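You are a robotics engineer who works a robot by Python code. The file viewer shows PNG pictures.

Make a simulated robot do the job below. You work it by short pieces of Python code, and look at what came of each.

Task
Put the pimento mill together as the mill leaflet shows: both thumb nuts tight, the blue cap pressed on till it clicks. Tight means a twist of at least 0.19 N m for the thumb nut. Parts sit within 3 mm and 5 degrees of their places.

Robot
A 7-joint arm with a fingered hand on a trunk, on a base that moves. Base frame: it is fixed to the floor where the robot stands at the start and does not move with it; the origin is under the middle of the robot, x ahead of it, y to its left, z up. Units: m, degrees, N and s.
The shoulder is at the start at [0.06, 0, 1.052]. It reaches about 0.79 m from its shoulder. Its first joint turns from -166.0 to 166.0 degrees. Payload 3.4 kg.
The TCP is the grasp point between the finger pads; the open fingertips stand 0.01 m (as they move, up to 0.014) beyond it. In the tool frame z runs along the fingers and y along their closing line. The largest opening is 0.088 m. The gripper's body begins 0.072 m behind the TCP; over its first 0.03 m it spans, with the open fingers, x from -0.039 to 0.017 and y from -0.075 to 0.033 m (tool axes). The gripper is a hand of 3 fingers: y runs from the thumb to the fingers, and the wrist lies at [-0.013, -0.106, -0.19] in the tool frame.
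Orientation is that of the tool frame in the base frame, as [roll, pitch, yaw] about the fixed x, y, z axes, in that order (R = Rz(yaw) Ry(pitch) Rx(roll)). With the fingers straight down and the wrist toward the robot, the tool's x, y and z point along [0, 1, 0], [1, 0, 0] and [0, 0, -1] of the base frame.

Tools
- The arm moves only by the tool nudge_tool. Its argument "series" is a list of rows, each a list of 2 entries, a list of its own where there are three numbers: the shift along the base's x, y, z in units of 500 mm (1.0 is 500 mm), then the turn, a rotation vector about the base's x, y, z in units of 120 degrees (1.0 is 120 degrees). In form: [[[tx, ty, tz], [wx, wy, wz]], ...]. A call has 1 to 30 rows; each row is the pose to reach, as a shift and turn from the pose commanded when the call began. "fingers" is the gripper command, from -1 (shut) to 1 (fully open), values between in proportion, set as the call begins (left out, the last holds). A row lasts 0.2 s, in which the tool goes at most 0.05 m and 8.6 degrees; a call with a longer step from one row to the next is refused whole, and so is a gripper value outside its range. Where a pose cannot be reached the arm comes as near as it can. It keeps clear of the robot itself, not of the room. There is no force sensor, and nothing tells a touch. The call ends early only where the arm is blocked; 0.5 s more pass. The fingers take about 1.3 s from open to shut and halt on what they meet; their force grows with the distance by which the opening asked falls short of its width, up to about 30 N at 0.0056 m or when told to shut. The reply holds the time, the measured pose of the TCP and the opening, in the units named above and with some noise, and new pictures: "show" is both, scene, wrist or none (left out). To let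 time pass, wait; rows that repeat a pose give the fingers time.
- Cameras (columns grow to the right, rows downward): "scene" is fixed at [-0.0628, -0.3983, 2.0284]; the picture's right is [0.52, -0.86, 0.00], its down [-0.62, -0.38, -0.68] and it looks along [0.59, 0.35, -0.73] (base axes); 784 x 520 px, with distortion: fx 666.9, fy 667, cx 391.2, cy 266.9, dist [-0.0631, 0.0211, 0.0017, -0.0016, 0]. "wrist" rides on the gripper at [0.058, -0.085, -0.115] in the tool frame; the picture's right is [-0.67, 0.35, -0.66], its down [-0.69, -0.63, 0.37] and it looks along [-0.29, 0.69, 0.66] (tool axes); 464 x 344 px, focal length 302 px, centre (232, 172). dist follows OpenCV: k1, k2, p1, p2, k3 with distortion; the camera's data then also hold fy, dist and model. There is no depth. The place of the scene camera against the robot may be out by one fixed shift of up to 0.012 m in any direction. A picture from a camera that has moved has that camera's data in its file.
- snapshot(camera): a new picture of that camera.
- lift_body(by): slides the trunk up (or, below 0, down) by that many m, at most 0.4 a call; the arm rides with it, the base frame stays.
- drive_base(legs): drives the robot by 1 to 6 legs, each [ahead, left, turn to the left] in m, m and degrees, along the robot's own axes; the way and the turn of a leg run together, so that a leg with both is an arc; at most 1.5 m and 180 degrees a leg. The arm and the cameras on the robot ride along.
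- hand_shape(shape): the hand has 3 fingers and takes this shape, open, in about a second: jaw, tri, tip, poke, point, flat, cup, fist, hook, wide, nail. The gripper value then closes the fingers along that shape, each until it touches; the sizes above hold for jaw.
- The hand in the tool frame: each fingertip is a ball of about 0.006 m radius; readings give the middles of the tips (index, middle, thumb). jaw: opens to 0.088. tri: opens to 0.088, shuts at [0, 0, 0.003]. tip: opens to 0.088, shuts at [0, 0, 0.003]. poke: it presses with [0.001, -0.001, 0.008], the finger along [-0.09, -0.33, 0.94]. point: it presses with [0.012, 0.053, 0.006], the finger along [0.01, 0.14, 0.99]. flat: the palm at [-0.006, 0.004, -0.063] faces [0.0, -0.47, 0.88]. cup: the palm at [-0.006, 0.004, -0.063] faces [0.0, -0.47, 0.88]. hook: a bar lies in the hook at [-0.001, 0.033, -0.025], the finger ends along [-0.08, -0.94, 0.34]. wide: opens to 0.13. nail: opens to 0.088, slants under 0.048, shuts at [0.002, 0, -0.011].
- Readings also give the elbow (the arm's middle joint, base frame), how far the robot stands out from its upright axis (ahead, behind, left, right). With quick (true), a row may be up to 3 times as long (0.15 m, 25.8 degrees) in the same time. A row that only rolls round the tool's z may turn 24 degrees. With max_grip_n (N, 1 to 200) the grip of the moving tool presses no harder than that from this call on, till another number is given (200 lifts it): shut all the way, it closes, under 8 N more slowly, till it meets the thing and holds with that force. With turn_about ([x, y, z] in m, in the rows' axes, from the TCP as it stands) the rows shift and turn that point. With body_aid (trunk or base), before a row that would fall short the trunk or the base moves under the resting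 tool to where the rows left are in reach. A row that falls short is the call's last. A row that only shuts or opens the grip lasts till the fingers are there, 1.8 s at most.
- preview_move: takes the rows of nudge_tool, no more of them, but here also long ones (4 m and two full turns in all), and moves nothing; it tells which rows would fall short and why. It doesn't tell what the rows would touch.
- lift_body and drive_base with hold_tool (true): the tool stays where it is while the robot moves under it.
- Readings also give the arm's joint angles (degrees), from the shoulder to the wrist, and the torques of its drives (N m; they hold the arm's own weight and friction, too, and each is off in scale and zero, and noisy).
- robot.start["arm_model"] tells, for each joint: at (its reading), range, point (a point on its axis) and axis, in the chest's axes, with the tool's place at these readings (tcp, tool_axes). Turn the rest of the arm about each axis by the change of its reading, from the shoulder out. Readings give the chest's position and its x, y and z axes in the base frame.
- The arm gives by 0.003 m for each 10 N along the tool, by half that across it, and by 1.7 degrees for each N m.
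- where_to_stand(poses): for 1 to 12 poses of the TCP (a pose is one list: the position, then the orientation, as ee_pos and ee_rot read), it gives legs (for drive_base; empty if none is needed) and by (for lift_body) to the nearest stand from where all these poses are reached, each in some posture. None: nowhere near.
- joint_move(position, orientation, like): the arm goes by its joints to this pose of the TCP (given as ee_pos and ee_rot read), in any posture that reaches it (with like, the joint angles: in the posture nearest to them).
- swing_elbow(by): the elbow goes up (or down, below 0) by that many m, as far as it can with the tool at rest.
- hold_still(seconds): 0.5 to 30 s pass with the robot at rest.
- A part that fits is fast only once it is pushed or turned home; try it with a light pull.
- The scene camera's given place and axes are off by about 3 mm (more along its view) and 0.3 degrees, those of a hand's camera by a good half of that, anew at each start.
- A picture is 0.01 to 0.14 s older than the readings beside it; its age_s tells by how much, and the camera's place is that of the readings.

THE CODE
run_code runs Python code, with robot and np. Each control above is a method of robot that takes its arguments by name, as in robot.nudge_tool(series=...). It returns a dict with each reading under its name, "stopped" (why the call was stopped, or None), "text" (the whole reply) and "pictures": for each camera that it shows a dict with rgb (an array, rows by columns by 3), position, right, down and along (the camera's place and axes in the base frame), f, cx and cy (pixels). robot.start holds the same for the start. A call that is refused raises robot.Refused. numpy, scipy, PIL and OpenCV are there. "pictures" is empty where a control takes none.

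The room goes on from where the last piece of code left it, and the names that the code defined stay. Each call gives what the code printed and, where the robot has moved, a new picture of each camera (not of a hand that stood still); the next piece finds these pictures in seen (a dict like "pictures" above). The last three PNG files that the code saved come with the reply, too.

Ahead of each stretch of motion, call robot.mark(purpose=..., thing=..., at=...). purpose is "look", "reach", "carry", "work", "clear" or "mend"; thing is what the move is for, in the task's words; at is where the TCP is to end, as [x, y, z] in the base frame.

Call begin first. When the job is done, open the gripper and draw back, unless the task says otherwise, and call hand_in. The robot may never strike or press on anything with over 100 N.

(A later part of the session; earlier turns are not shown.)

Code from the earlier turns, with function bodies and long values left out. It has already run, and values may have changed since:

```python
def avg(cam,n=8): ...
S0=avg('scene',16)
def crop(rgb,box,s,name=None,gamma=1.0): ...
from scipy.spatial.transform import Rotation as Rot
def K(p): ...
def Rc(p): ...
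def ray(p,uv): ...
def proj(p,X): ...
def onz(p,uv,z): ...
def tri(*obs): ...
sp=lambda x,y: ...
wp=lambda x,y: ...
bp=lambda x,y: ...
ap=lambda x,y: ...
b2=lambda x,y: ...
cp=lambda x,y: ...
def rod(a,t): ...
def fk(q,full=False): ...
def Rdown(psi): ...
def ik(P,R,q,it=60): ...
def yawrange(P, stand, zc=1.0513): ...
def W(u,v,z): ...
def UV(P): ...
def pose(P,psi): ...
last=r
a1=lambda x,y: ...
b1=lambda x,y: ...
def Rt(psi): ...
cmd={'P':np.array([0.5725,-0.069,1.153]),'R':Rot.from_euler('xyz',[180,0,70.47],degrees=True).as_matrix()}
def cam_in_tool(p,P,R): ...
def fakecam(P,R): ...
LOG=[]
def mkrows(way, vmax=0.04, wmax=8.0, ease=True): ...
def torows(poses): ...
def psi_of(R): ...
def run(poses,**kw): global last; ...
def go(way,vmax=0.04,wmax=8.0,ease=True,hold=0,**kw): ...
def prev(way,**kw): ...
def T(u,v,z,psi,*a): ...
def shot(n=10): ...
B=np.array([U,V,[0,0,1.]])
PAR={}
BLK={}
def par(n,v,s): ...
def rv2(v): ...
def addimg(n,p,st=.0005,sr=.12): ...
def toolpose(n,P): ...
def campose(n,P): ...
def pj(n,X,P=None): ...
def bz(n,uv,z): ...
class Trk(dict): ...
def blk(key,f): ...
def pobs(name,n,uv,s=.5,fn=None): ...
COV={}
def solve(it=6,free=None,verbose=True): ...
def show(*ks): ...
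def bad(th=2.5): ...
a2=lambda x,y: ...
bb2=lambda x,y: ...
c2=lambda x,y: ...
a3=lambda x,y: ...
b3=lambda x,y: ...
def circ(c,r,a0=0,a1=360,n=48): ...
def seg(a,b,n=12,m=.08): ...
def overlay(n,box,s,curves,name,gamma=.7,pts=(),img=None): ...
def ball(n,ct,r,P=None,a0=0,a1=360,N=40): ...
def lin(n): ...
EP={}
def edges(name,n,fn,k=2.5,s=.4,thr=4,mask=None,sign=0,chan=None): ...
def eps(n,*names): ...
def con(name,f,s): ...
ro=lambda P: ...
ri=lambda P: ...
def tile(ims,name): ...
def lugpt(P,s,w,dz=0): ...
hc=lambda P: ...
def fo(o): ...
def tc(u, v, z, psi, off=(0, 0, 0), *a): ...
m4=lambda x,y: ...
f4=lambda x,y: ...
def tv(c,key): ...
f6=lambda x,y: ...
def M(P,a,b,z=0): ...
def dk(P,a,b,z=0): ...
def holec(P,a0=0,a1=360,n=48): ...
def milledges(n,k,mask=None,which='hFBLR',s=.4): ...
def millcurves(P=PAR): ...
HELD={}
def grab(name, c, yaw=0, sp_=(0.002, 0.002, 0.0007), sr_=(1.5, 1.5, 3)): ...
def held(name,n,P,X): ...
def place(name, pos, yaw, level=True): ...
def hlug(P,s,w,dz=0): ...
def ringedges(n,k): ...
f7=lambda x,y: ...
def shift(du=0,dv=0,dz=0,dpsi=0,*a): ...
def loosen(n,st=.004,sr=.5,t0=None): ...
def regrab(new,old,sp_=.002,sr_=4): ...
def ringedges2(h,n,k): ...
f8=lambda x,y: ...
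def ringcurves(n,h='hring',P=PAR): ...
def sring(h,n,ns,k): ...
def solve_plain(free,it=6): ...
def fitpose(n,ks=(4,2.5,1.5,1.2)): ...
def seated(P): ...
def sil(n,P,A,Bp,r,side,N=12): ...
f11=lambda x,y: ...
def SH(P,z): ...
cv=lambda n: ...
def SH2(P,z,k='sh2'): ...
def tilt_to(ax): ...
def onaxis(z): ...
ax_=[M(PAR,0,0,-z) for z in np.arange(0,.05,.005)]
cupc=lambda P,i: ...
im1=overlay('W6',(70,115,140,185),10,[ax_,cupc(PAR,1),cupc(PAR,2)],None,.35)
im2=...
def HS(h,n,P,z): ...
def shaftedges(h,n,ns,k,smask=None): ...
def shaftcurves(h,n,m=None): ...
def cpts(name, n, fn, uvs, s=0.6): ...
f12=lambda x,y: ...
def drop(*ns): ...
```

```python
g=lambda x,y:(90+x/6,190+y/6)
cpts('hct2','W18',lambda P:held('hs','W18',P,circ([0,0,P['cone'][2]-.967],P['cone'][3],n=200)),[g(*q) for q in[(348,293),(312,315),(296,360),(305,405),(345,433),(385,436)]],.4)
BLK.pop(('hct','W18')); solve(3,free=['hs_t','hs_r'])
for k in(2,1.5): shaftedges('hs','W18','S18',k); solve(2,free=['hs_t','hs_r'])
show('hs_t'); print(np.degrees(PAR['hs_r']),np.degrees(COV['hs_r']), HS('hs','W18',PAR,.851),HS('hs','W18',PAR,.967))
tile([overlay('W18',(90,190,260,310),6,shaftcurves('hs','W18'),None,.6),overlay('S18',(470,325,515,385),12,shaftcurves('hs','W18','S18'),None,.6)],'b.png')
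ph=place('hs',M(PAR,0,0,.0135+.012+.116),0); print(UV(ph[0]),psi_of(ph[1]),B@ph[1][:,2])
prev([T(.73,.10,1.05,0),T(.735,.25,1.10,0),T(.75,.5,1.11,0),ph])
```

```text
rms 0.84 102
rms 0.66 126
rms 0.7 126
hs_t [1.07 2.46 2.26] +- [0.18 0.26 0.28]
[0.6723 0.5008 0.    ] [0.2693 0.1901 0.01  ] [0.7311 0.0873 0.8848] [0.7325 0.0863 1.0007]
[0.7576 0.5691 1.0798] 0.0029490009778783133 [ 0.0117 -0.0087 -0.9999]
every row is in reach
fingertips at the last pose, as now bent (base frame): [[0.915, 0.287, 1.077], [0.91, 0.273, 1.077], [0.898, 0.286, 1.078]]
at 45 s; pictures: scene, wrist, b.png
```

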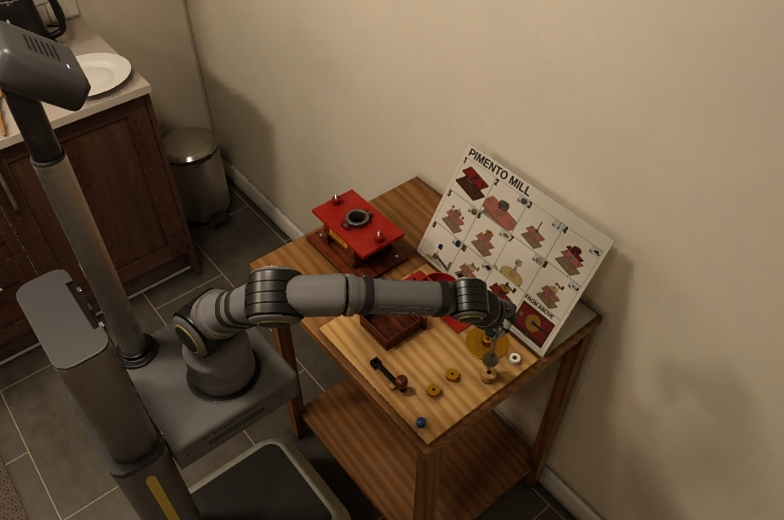

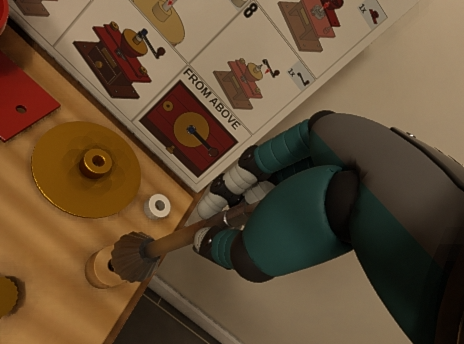

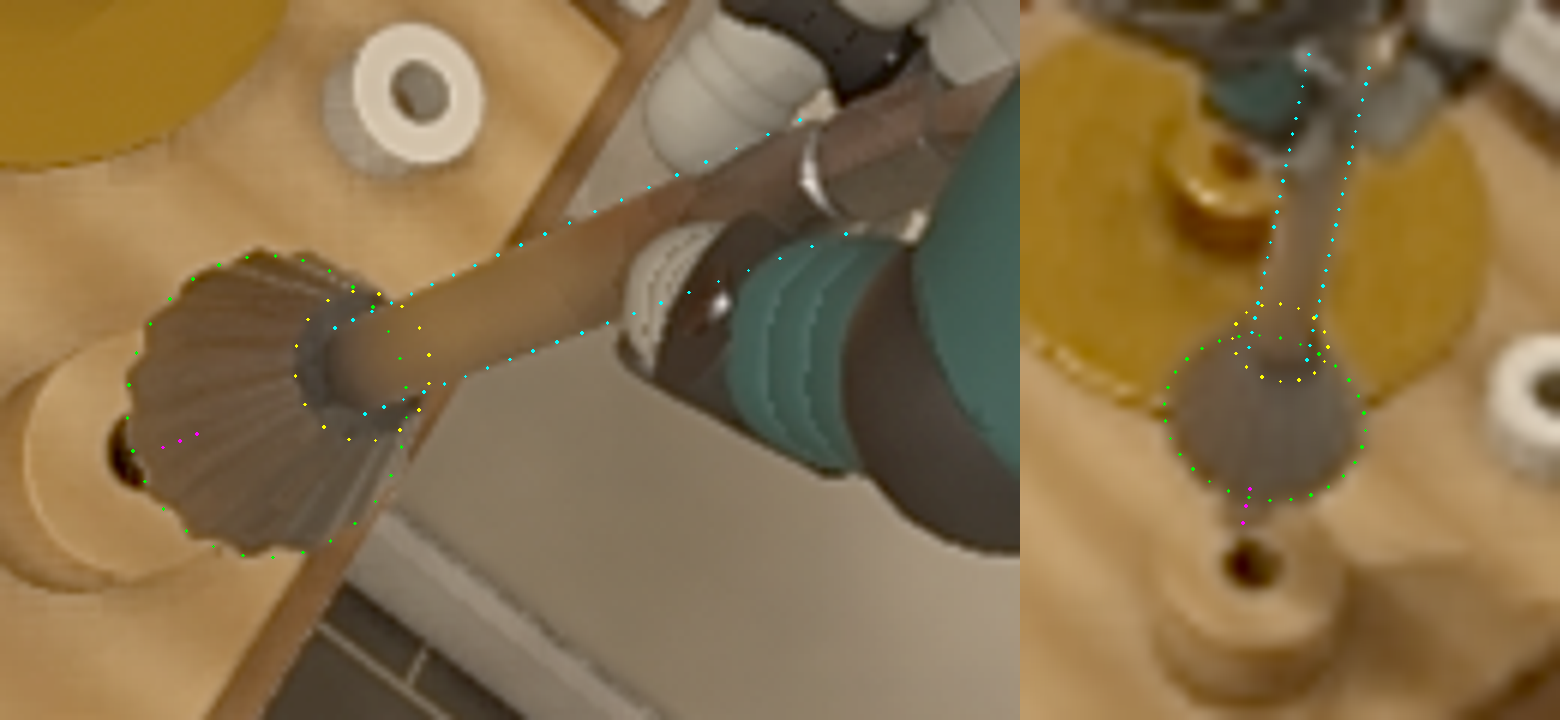

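```python
r=go([T(.73,.09,1.03,0,.02),T(.733,.17,1.08,0,.035)])
print(r['fingertips'])
W19=shot(4); addimg('W19',W19)
tile([overlay('W18',(90,190,260,310),5,shaftcurves('hs','W18'),None,.6),overlay('W19',(90,190,260,310),5,shaftcurves('hs','W19'),None,.6)],'b.png')
```

```text
t 46.6 cmd [0.733 0.17  1.08 ] psi 0.0 err mm [1.3 0.9 0.4] deg [-0.1 -0.   0.2] open 0.0038 
   q [80.9, 24.2, 55.5, 84.4, -0.3, 49.2, -33.7] tau [0.04, -7.49, 2.31, -4.92, 0.23, -0.32, 0.01] chest z 1.0523
[[0.007, 0.0086, 0.0038], [-0.0063, 0.0093, 0.0023], [0.0004, -0.01, 0.0024]]
at 47 s; pictures: scene, wrist, b.png
```

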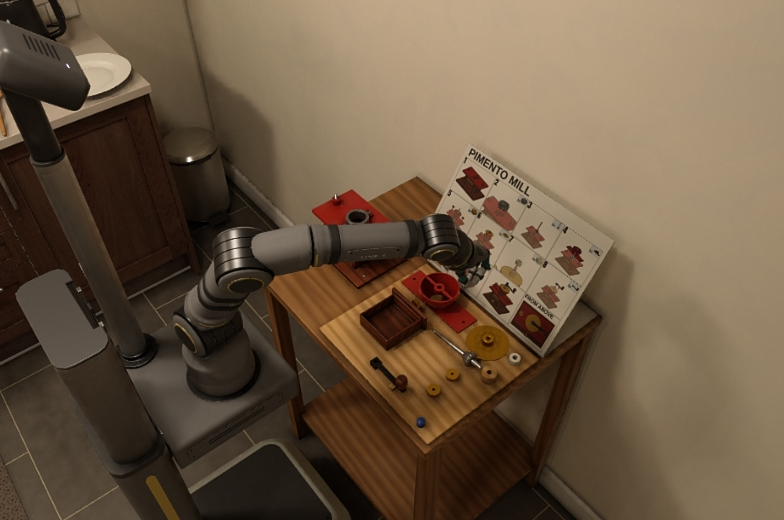

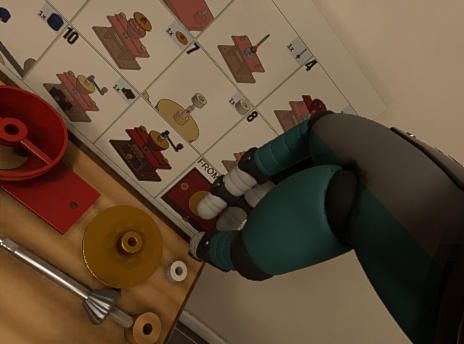

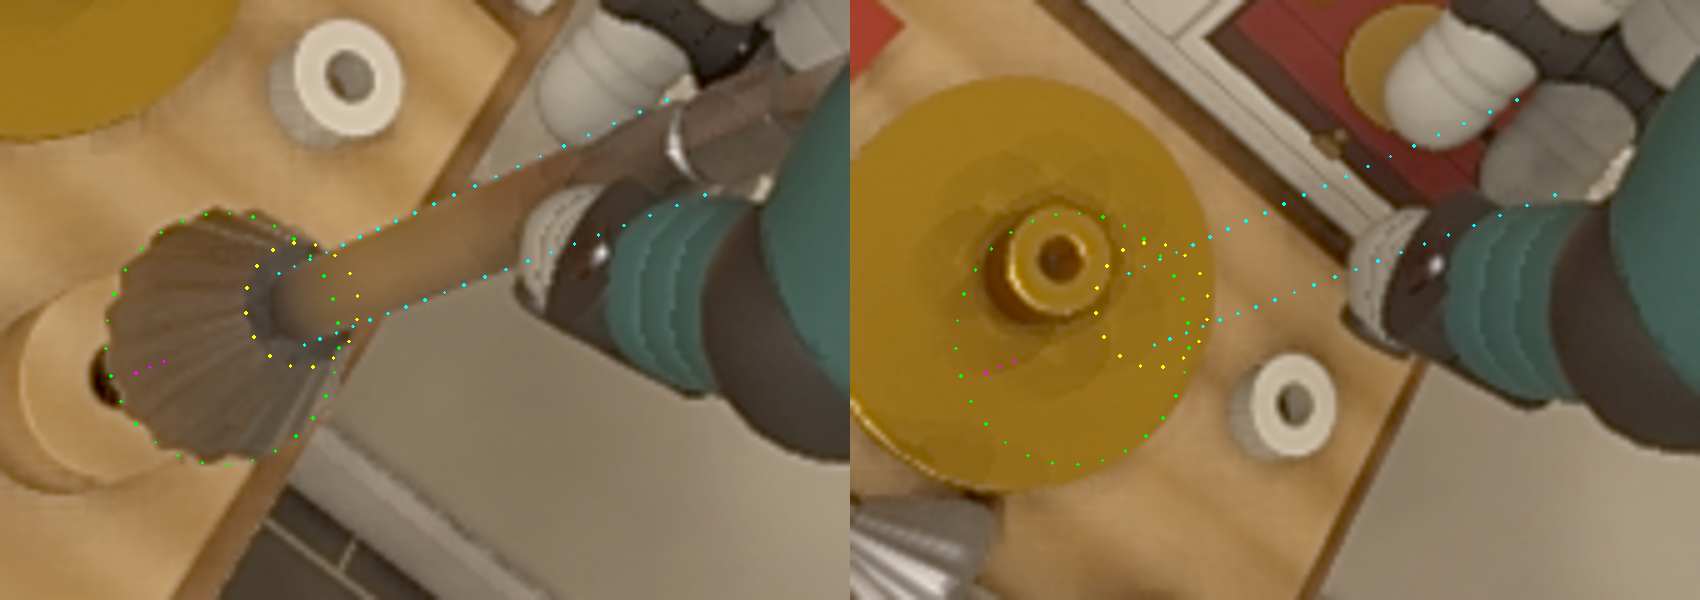

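```python
drop('W18','S18')
W19=shot(10); addimg('W19',W19); S19=avg('scene',12); addimg('S19',S19)
n='W19'
for k in(2.5,1.5):
    edges('spo',n,lambda P:circ(P['spacer'],P['spr'][0],n=24),k=k); edges('spi',n,lambda P:circ(P['spacer'],P['spr'][1],n=16),k=k)
    solve(2,free=['t_W19','r_W19'])
show('t_W19','r_W19')
overlay('W19',(0,170,200,344),7,[circ(PAR['spacer'],PAR['spr'][0]),circ([*PAR['lid'][:2],PAR['lidr'][3]],PAR['lidr'][2]),circ(SH(PAR,.8725),.005,n=12),[PAR[k] for k in('pc1','pc2','holeR','lid')]],'a.png',.6)
tile([crop(S0['rgb'],(410,300,530,400),7,None,.7),crop(S19['rgb'],(410,300,530,400),7,None,.7)],'b.png')
```

```text
rms 0.19 40
rms 0.2 40
t_W19 [ 0.01  0.18 -0.08] +- [0.39 0.39 0.46]
r_W19 [0.8  0.11 0.25] +- [1.56 1.58 1.98]
at 47 s; pictures: a.png, b.png
```

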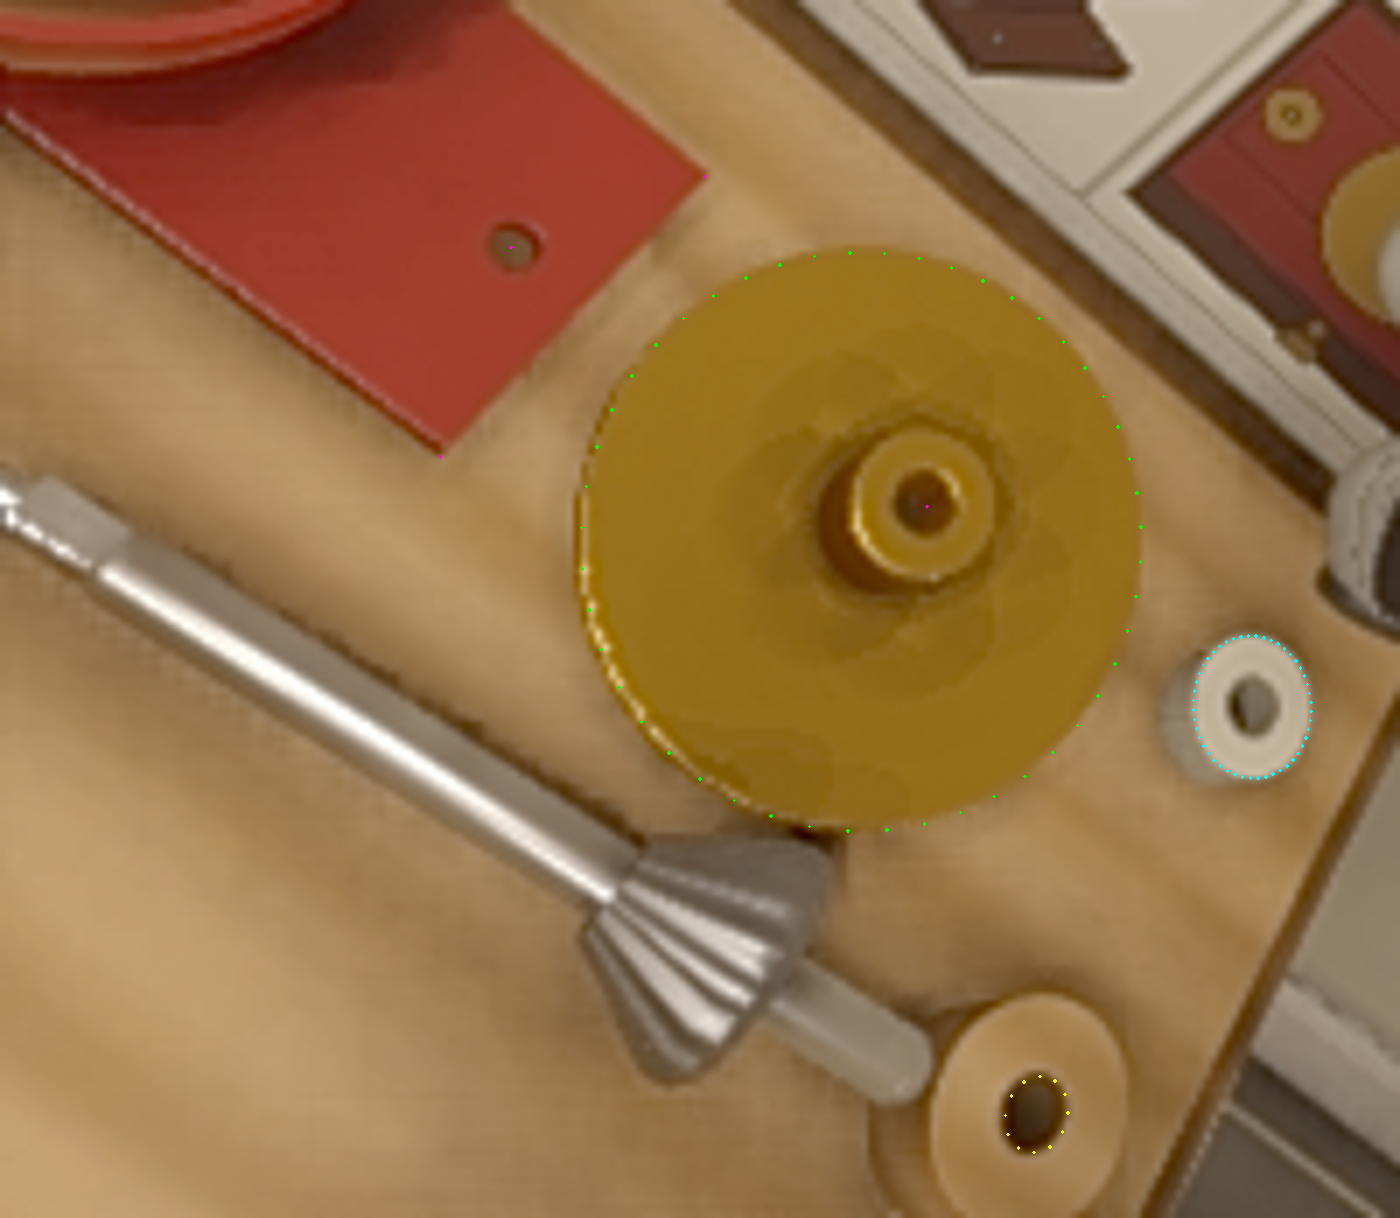

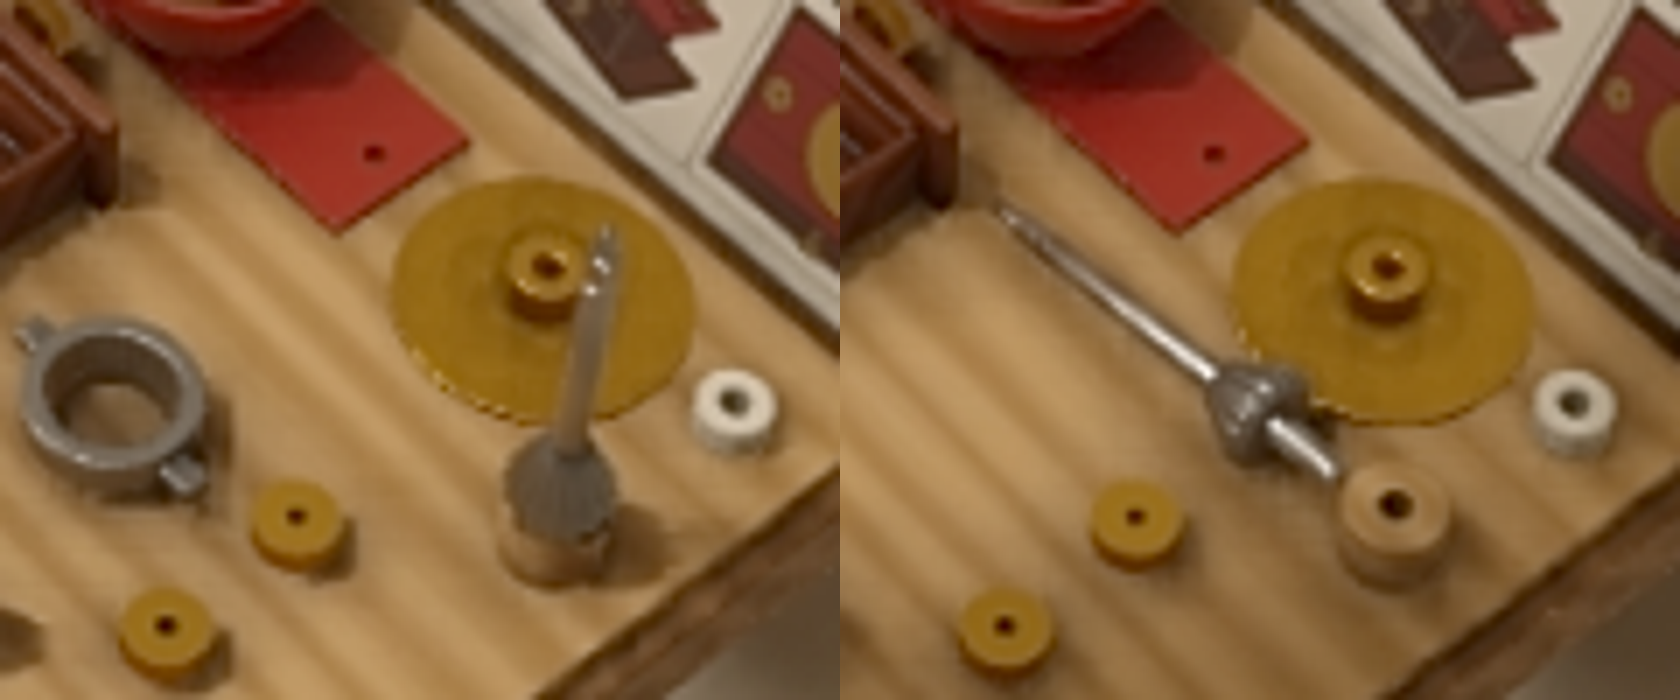

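```python
g=lambda x,y:(x/7,170+y/7); gs=lambda x,y:(410+(x-840)/7,300+y/7)
par('ly',[.73,.18,.862,0.05,-.12],[.02,.02,.01,.2,.05])
def LY(P,s):
    u,v,z,a,b=P['ly']; d=np.array([-np.sin(a)*np.cos(b),np.cos(a)*np.cos(b),np.sin(b)]); return np.array([u,v,z])+d*(s-.93)
par('sbot',[.854],.005)
pobs('lyb','W19',g(925,1075),.8,lambda P:LY(P,P['sbot'][0])); pobs('lyb','S19',gs(1340,478),.6,lambda P:LY(P,P['sbot'][0]))
pobs('lyt','S19',gs(997,210),.6,lambda P:LY(P,1.0023)); pobs('lys','W19',g(110,560),.7,lambda P:LY(P,.979)); pobs('lyc','W19',g(615,895),.7,lambda P:LY(P,.903))
fr=['ly','sbot']; solve(4,free=fr)
for k in(2.5,1.5):
    for sd in(1,-1):
        edges('lys%d'%sd,'W19',lambda P,sd=sd:sil('W19',P,LY(P,.908),LY(P,.975),P['shd'][0],sd),k=k,thr=2)
        edges('lyp%d'%sd,'W19',lambda P,sd=sd:sil('W19',P,LY(P,.86),LY(P,.872),P['shd'][0],sd,5),k=k,thr=2)
    solve(3,free=fr)
show('ly','sbot'); print([LY(PAR,s) for s in(.854,.88,.903,.93,.945,1.0023)])
cv_=lambda n:[np.vstack([sil(n,PAR,LY(PAR,.854),LY(PAR,1.0023),PAR['shd'][0],sd,40) for sd in(1,-1)]),[LY(PAR,s) for s in(.854,.88,.903,.93,.979,1.0023)]]
tile([overlay('W19',(0,220,170,344),6,cv_('W19'),None,.6),overlay('S19',(425,320,495,380),10,cv_('S19'),None,.6)],'a.png')
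```

```text
rms 0.99 10
rms 0.67 44
rms 0.64 44
ly [ 728.02  183.04  863.58    8.65 -114.76] +- [ 0.36  0.51  1.54  5.11 20.72]
sbot [850.16] +- [0.9]
[array([0.7287, 0.1075, 0.8723]), array([0.7285, 0.1334, 0.8693]), array([0.7283, 0.1562, 0.8667]), array([0.728 , 0.183 , 0.8636]), array([0.7279, 0.1979, 0.8619]), array([0.7274, 0.2549, 0.8553])]
at 47 s; pictures: a.png
```

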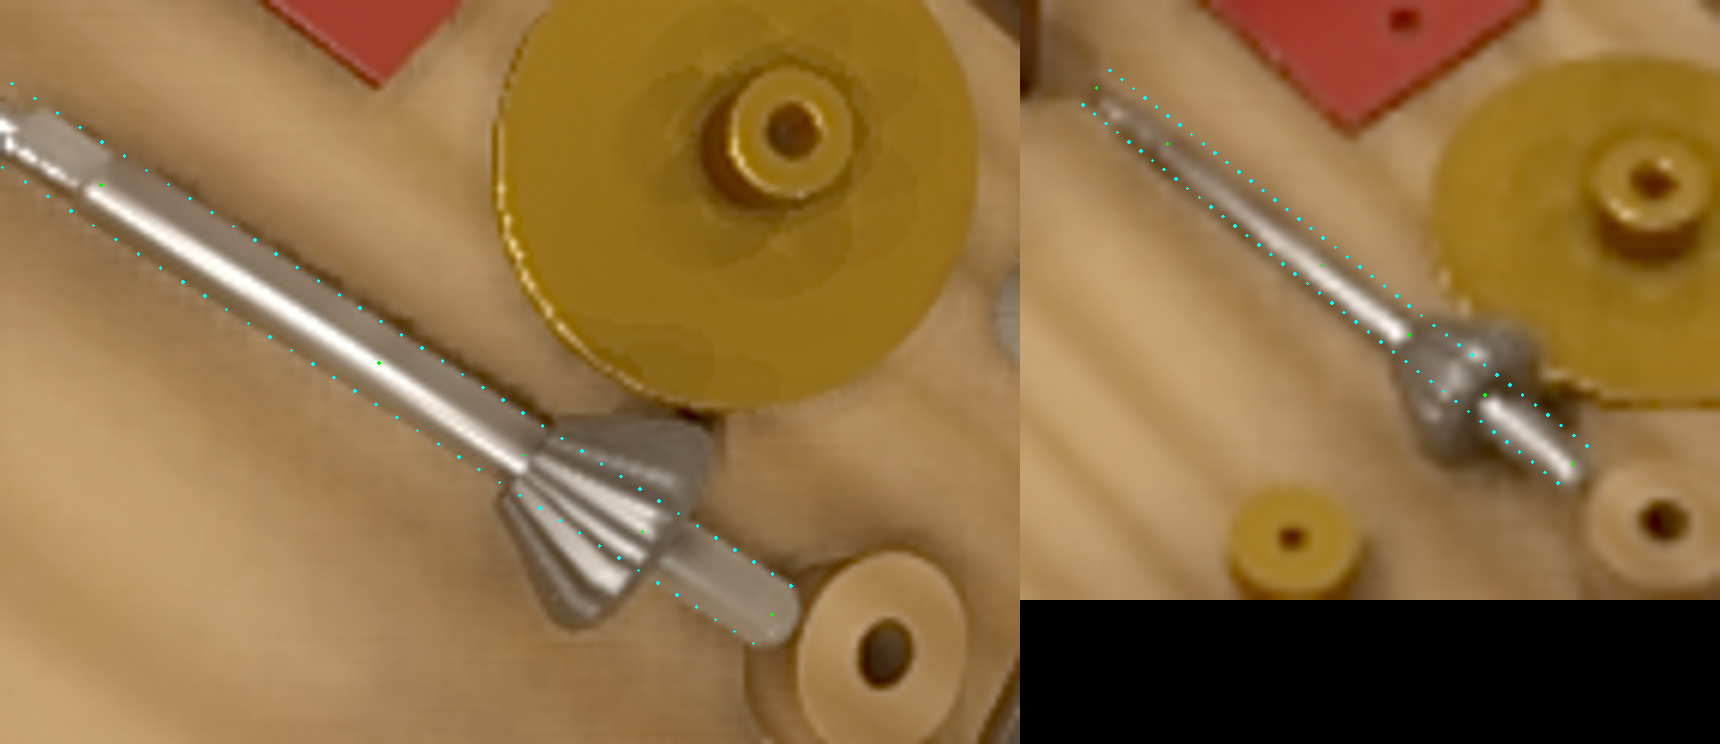

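```python
def frame(x,y):
    x=np.array(x,float);x/=np.linalg.norm(x); y=np.array(y,float); y-=x*(x@y); y/=np.linalg.norm(y); return B.T@np.c_[x,y,np.cross(x,y)]
d=LY(PAR,1.)-LY(PAR,.9); Rg=frame(d,[1,0,0]); SG=.937
def gp(h): return (B.T@LY(PAR,SG)-Rg@np.array([0,-.0005,.002+h]),Rg)
def Rh(az): a=np.radians(az-90); return frame([0,0,1],[np.cos(a),np.sin(a),0])
print(UV(gp(0)[0]),B@Rg)
for az in(20,35,50):
    way=[gp(.06),gp(0),gp(.03),(W(.73,.28,1.03),Rot.from_rotvec(.6*Rot.from_matrix(Rh(az)@Rg.T).as_rotvec()).as_matrix()@Rg),(W(.745,.45,1.08),Rh(az)),(W(.76,.57,1.06),Rh(az)),(W(.76,.57,.985),Rh(az))]
    rows=torows([w[:2] for w in way]); print(az,robot.preview_move(series=rows)['text'])
    def chest(P,R):
        C=np.array(last['chest axes']).T; return C.T@(P-np.array(last['chest position'])),C.T@R
last=[e['r'] for e in LOG][-1]
for az in(20,35,50):
    q=np.array(last['joint angles'])
    way=[gp(.06),gp(0),gp(.03),(W(.73,.28,1.03),Rot.from_rotvec(.6*Rot.from_matrix(Rh(az)@Rg.T).as_rotvec()).as_matrix()@Rg),(W(.745,.45,1.08),Rh(az)),(W(.76,.57,1.06),Rh(az)),(W(.76,.57,.985),Rh(az))]
    for P,R in mkrows(way): q,ok=ik(*chest(P,R),q)
    C=np.array(last['chest axes']).T; pts_=fk(q,True)[2]@C.T+np.array(last['chest position'])
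    print(az,q.round(),ok,'elbow',UV(pts_[3]),'wrist',UV(pts_[5]))
```

```text
[0.7285 0.1902 0.8648] [[-0.0086  1.      0.    ]
 [ 0.9934  0.0085 -0.1145]
 [-0.1145 -0.001  -0.9934]]
20 would fall short: row 5, 6 (row 5: joint 4 at its end (1 is at the shoulder); short by 0.099 m and 26.0 degrees; another posture of the arm reaches the last pose; with body_aid the robot looks for a place from which the rows are in reach)
fingertips at the last pose, as now bent (base frame): [[0.911, 0.274, 0.992], [0.91, 0.274, 0.978], [0.91, 0.293, 0.985]]
35 would fall short: row 5, 6 (row 5: joint 4 at its end (1 is at the shoulder); short by 0.048 m and 12.0 degrees; another posture of the arm reaches the last pose; with body_aid the robot looks for a place from which the rows are in reach)
fingertips at the last pose, as now bent (base frame): [[0.913, 0.276, 0.992], [0.912, 0.275, 0.978], [0.907, 0.294, 0.985]]
50 every row is in reach
fingertips at the last pose, as now bent (base frame): [[0.915, 0.278, 0.992], [0.914, 0.277, 0.978], [0.905, 0.294, 0.985]]
20 [  31.   81.   71.  128.    4. -112.   22.] True elbow [0.5419 0.3124 1.0832] wrist [0.5454 0.6046 0.9723]
35 [ 49.  94.  74. 135. -15. -89.   8.] True elbow [0.4969 0.2431 1.0232] wrist [0.5438 0.5479 0.9723]
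50 [ 68. 114.  76. 137. -20. -57. -10.] True elbow [0.422  0.2126 0.9406] wrist [0.5569 0.4927 0.9723]
at 47 s; pictures: scene, wrist
```

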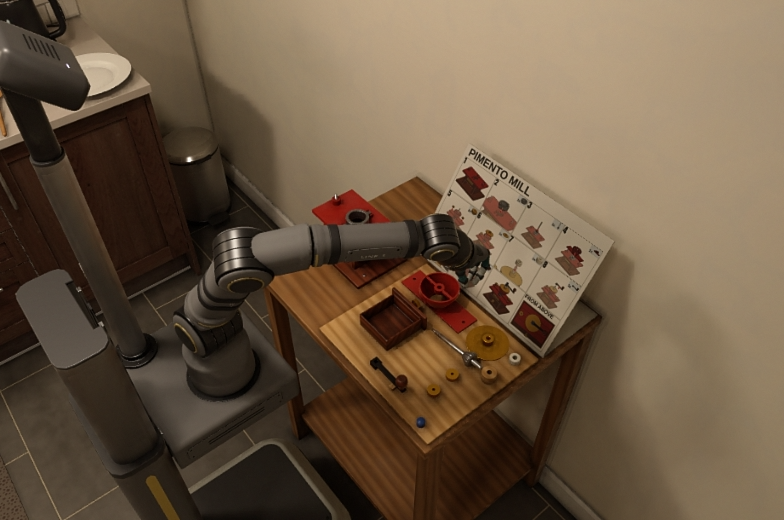

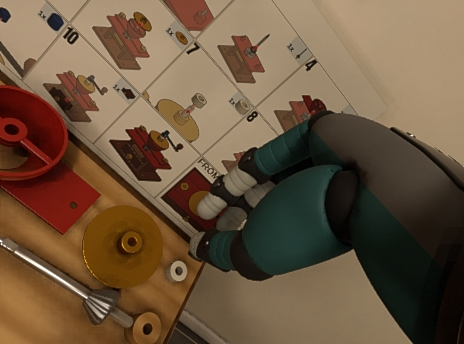

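```python
robot.mark(purpose='mend',thing='fallen shaft with the grinding cone',at=gp(0)[0].tolist())
r=robot.hand_shape(shape='jaw')
r=go([gp(.07),gp(.022)+(.025,)],fingers=fo(.03),max_grip_n=200)
print(r['fingertips'])
W20=shot(6); addimg('W20',W20); n='W20'
for k in(3,1.5):
    for sd in(1,-1):
        edges('lys%d'%sd,n,lambda P,sd=sd:sil(n,P,LY(P,.94),LY(P,.975),P['shd'][0],sd),k=k,thr=2)
    solve(3,free=['ly'])
show('ly')
overlay('W20',(60,120,300,320),5.5,cv_('W20')+[ball('W20',t,.0057) for t in r['fingertips']],'a.png',.6)
```

```text
t 49.8 cmd [0.7285 0.1927 0.8866] psi 0.5 err mm [ 0.7  1.7 -1.3] deg [-0.13  0.14  0.19] open 0.0295 
   q [68.6, 32.1, 40.6, 109.3, -10.6, 11.9, -31.9] tau [0.2, -9.42, 2.52, -3.82, 0.11, -0.41, 0.07] chest z 1.0523
[[0.0044, 0.021, 0.0025], [-0.0094, 0.0214, 0.0034], [0.0002, -0.0216, 0.0031]]
rms 0.85 68
rms 0.77 68
ly [ 728.3   183.08  862.34    4.2  -135.91] +- [ 0.13  0.43  0.39  3.48 11.67]
at 50 s; pictures: scene, wrist, a.png
```

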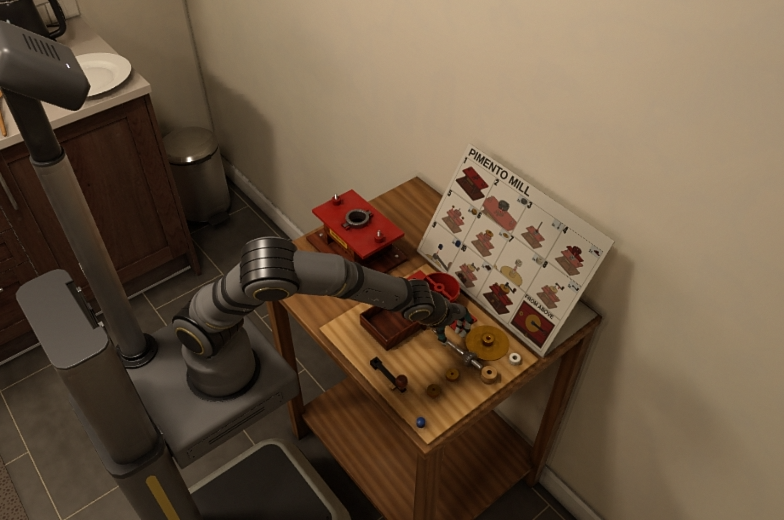

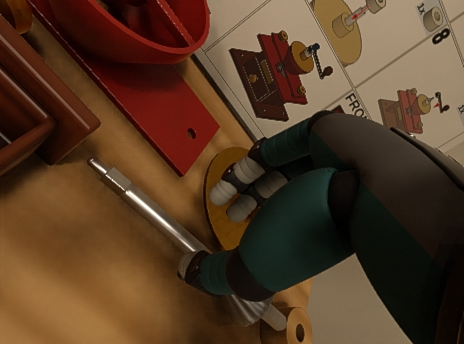

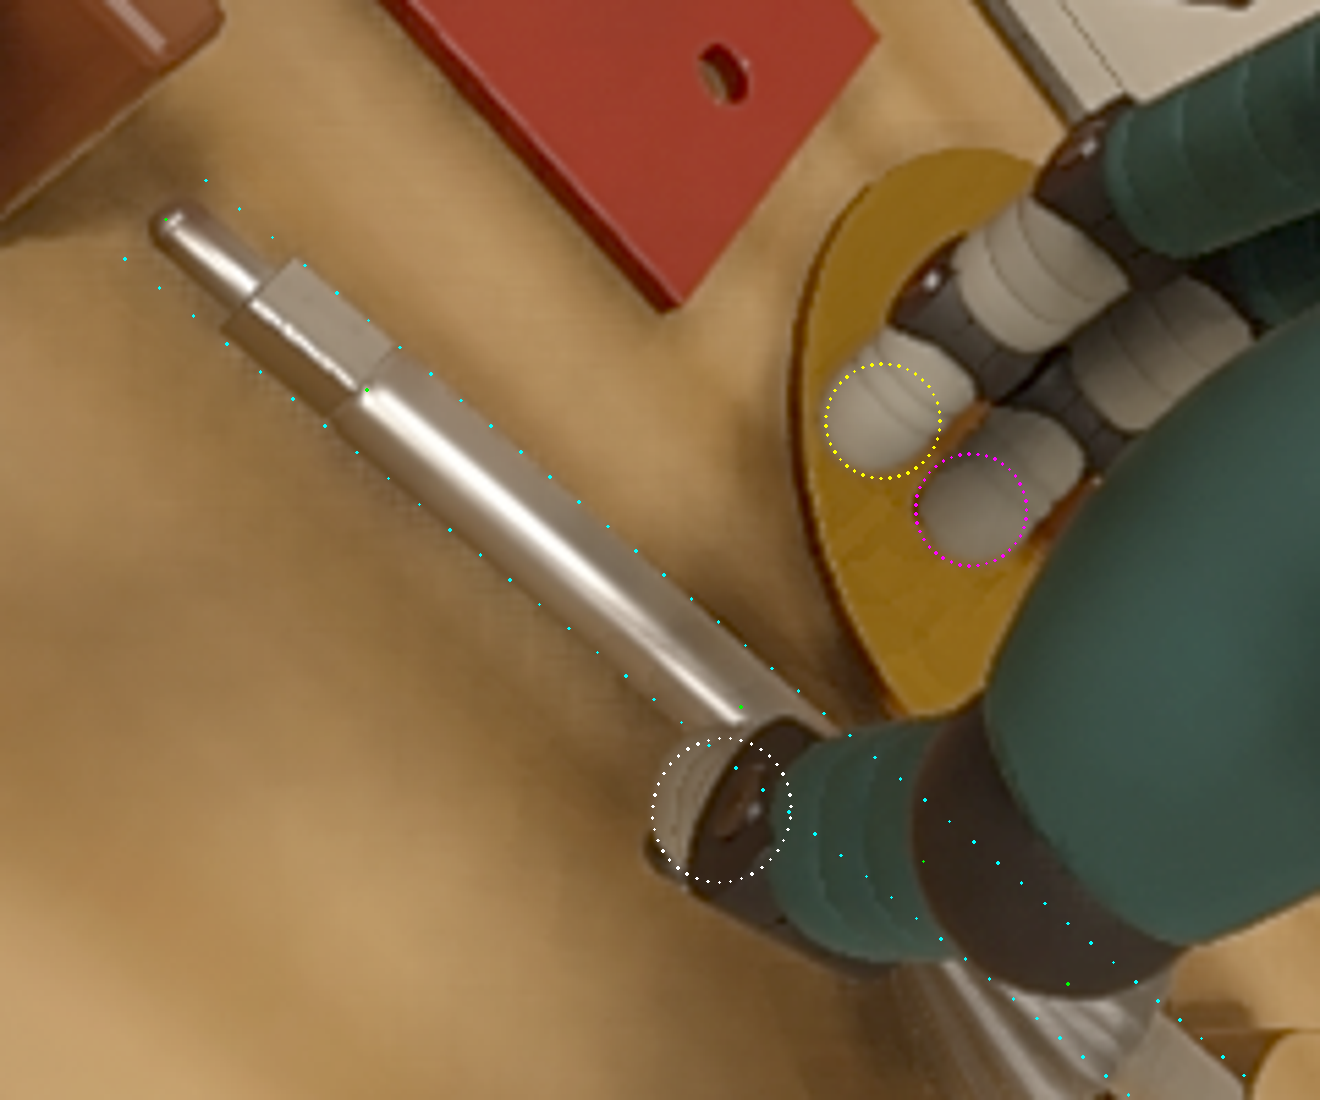

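```python
PAR['ly'][2:]=[.8618,.005,-.12]
d=LY(PAR,1.)-LY(PAR,.9); Rg=frame(d,[1,0,0])
r=go([gp(0)+(.009,)],ease=False)
r=go([shift()],fingers=-1,max_grip_n=22)
print(r['fingertips'])
W21=shot(4); addimg('W21',W21)
HELD['hs2']=(B@cmd['R']).T@np.c_[np.cross([0,1,0],d/np.linalg.norm(d)) if False else np.array([1,0,0.]),np.cross(d/np.linalg.norm(d),[1,0,0]),d/np.linalg.norm(d)]
u_,_,v_=np.linalg.svd(HELD['hs2']); HELD['hs2']=u_@v_
par('hs2_t',(B@cmd['R']).T@(LY(PAR,.967)-B@cmd['P']),.002); par('hs2_r',[0,0,0],np.radians([.01,4,4]))
r=go([shift(0,.001,.02,0,.008)],ease=False)
print(r['fingertips'])
W22=shot(4); addimg('W22',W22)
def rodc(h,n,m=None): m=m or n; return [np.vstack([sil(m,PAR,HS(h,n,PAR,.851),HS(h,n,PAR,1.0023),PAR['shd'][0],sd,40) for sd in(1,-1)]),[HS(h,n,PAR,s) for s in(.851,.88,.903,.979,1.0023)]]
tile([overlay(n,(80,100,330,344),3.6,rodc('hs2',n),None,.6) for n in('W21','W22')],'a.png')
```

```text
t 50.9 cmd [0.7288 0.1903 0.8629] psi 0.3 err mm [ 1.5 -0.2 -0.7] deg [ 0.18  0.07 -0.09] open 0.0295 
   q [65.9, 35.1, 37.1, 109.1, -11.7, 8.5, -31.6] tau [-0.22, -8.86, 2.3, -3.94, 0.01, -0.53, 0.09] chest z 1.0523
t 52.6 cmd [0.7288 0.1903 0.8629] psi 0.3 err mm [ 1.4 -0.6 -0.3] deg [ 0.18  0.07 -0.19] open 0.0044 
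   q [65.9, 35.1, 37.1, 109.1, -11.7, 8.5, -31.6] tau [-0.26, -9.08, 2.55, -3.13, 0.12, -0.14, 0.11] chest z 1.0523
[[0.0053, 0.007, 0.0034], [-0.0075, 0.0068, 0.0027], [-0.0002, -0.0089, 0.0021]]
t 53.8 cmd [0.7288 0.1913 0.8829] psi 0.3 err mm [1.2 0.8 1.2] deg [ 0.18  0.07 -0.09] open 0.0 
   q [67.7, 32.4, 39.5, 109.1, -10.7, 11.4, -31.5] tau [0.24, -9.12, 2.48, -3.86, 0.07, -0.41, 0.05] chest z 1.0523
[[0.0047, 0.005, 0.0038], [-0.0096, 0.0041, 0.0037], [-0.0002, -0.0038, 0.0035]]
at 54 s; pictures: scene, wrist, a.png
```

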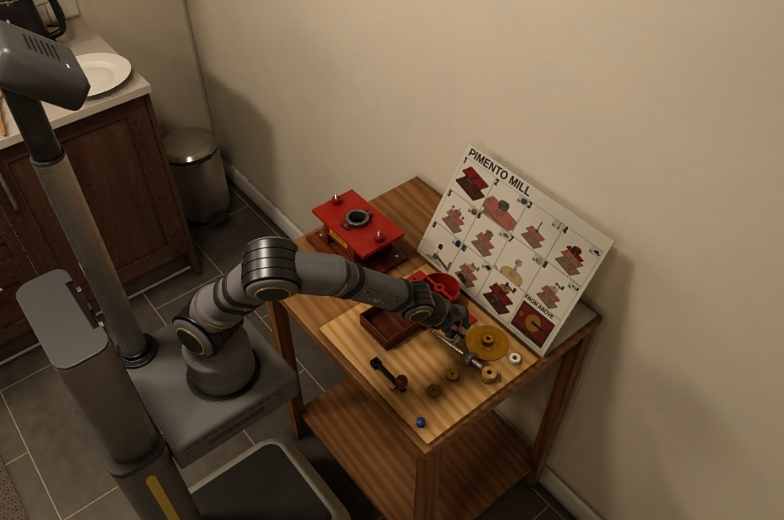

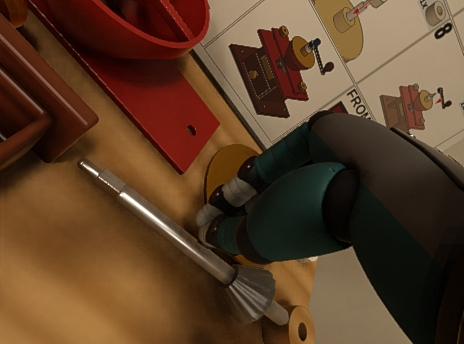

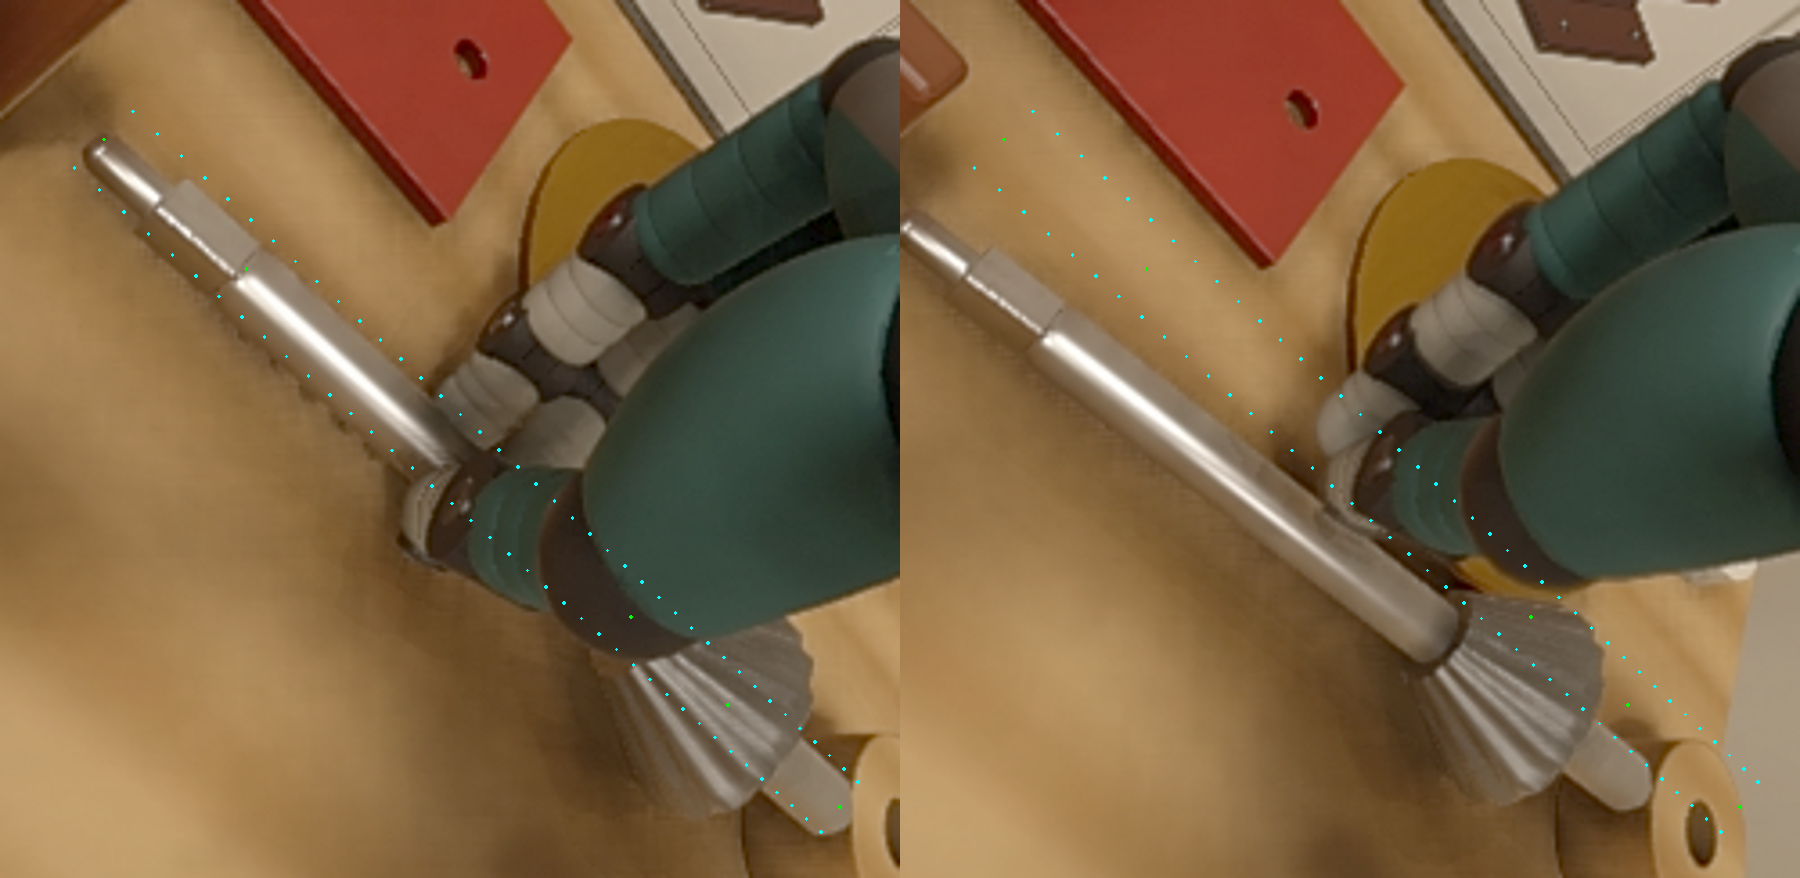

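```python
W22=shot(10); addimg('W22',W22)
h0=lambda x,y:(60+x/5.5,120+y/5.5); h1=lambda x,y:(80+x/3.6,100+y/3.6); h2=lambda x,y:(80+(x-900)/3.6,100+y/3.6)
pobs('holeR','W20',h0(724,73),.5); pobs('pc2','W20',h0(880,38),.5); pobs('pc1','W20',h0(678,306),.7)
pobs('holeR','W21',h1(470,59),.5); pobs('pc2','W21',h1(573,39),.5); pobs('holeR','W22',h2(1301,109),.5); pobs('pc2','W22',h2(1406,84),.5)
pobs('holeR','W19',g(515,246),.5); pobs('pc2','W19',g(708,177),.5); pobs('pc1','W19',g(443,450),.6)
pobs('lyt','W20',h0(170,215),.6,lambda P:LY(P,1.0023))
solve(3); bad(); show('ly','zpl','holeR','mt','t_W20','t_W21','t_W22','spacer','lidr','ring')
par('ly2',PAR['ly'],[.003,.003,.0005,.05,.003])
def LY(P,s,k='ly'):
    u,v,z,a,b=P[k]; d=np.array([-np.sin(a)*np.cos(b),np.cos(a)*np.cos(b),np.sin(b)]); return np.array([u,v,z])+d*(s-.93)
pobs('ly2t','W22',(81,162.5),1,lambda P:LY(P,1.0023,'ly2'))
for k in(3,1.5):
    for sd in(1,-1): edges('ly2s%d'%sd,'W22',lambda P,sd=sd:sil('W22',P,LY(P,.91,'ly2'),LY(P,.975,'ly2'),P['shd'][0],sd,16),k=k,thr=2)
    solve(3,free=['ly2'])
show('ly2')
cv2_=lambda n,k:[np.vstack([sil(n,PAR,LY(PAR,.851,k),LY(PAR,1.0023,k),PAR['shd'][0],sd,40) for sd in(1,-1)]),[LY(PAR,s,k) for s in(.851,.88,.903,.93,.979,1.0023)]]
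tile([overlay('W21',(70,100,330,344),3.5,cv2_('W21','ly'),None,.6),overlay('W22',(70,100,330,344),3.5,cv2_('W22','ly2'),None,.6)],'a.png')
crop(W22['rgb'],(170,100,370,290),6,'b.png',.45)
```

```text
rms 0.51 1762
  bad ('sLtop', 'W7') [-3.1 -2.5]
  bad ('lyc', 'W19') [-1.8 -3.4]
ly [ 728.19  183.19  861.48    7.9  -125.93] +- [ 0.56  0.45  1.08  4.35 11.69]
zpl [854.25] +- [0.8]
holeR [793.84 224.94 854.41] +- [0.66 0.36 0.79]
mt [-1.32  1.44 -1.61] +- [0.4  0.42 0.56]
t_W20 [-0.25  0.26 -0.34] +- [0.36 0.31 0.4 ]
t_W21 [ 0.12 -0.34  0.26] +- [0.44 0.33 0.4 ]
t_W22 [0.24 0.05 0.24] +- [0.43 0.33 0.41]
spacer [808.18  81.79 862.41] +- [0.63 0.4  0.87]
lidr [ 10.5    4.5   47.12 854.16] +- [3.   2.   0.29 1.34]
ring [658.74 199.53 873.62] +- [0.53 0.33 0.88]
rms 1.72 34
rms 1.51 26
ly2 [ 728.05  183.29  861.4   -25.52 -126.01] +- [0.31 1.59 0.48 3.5  2.99]
at 54 s; pictures: a.png, b.png
```

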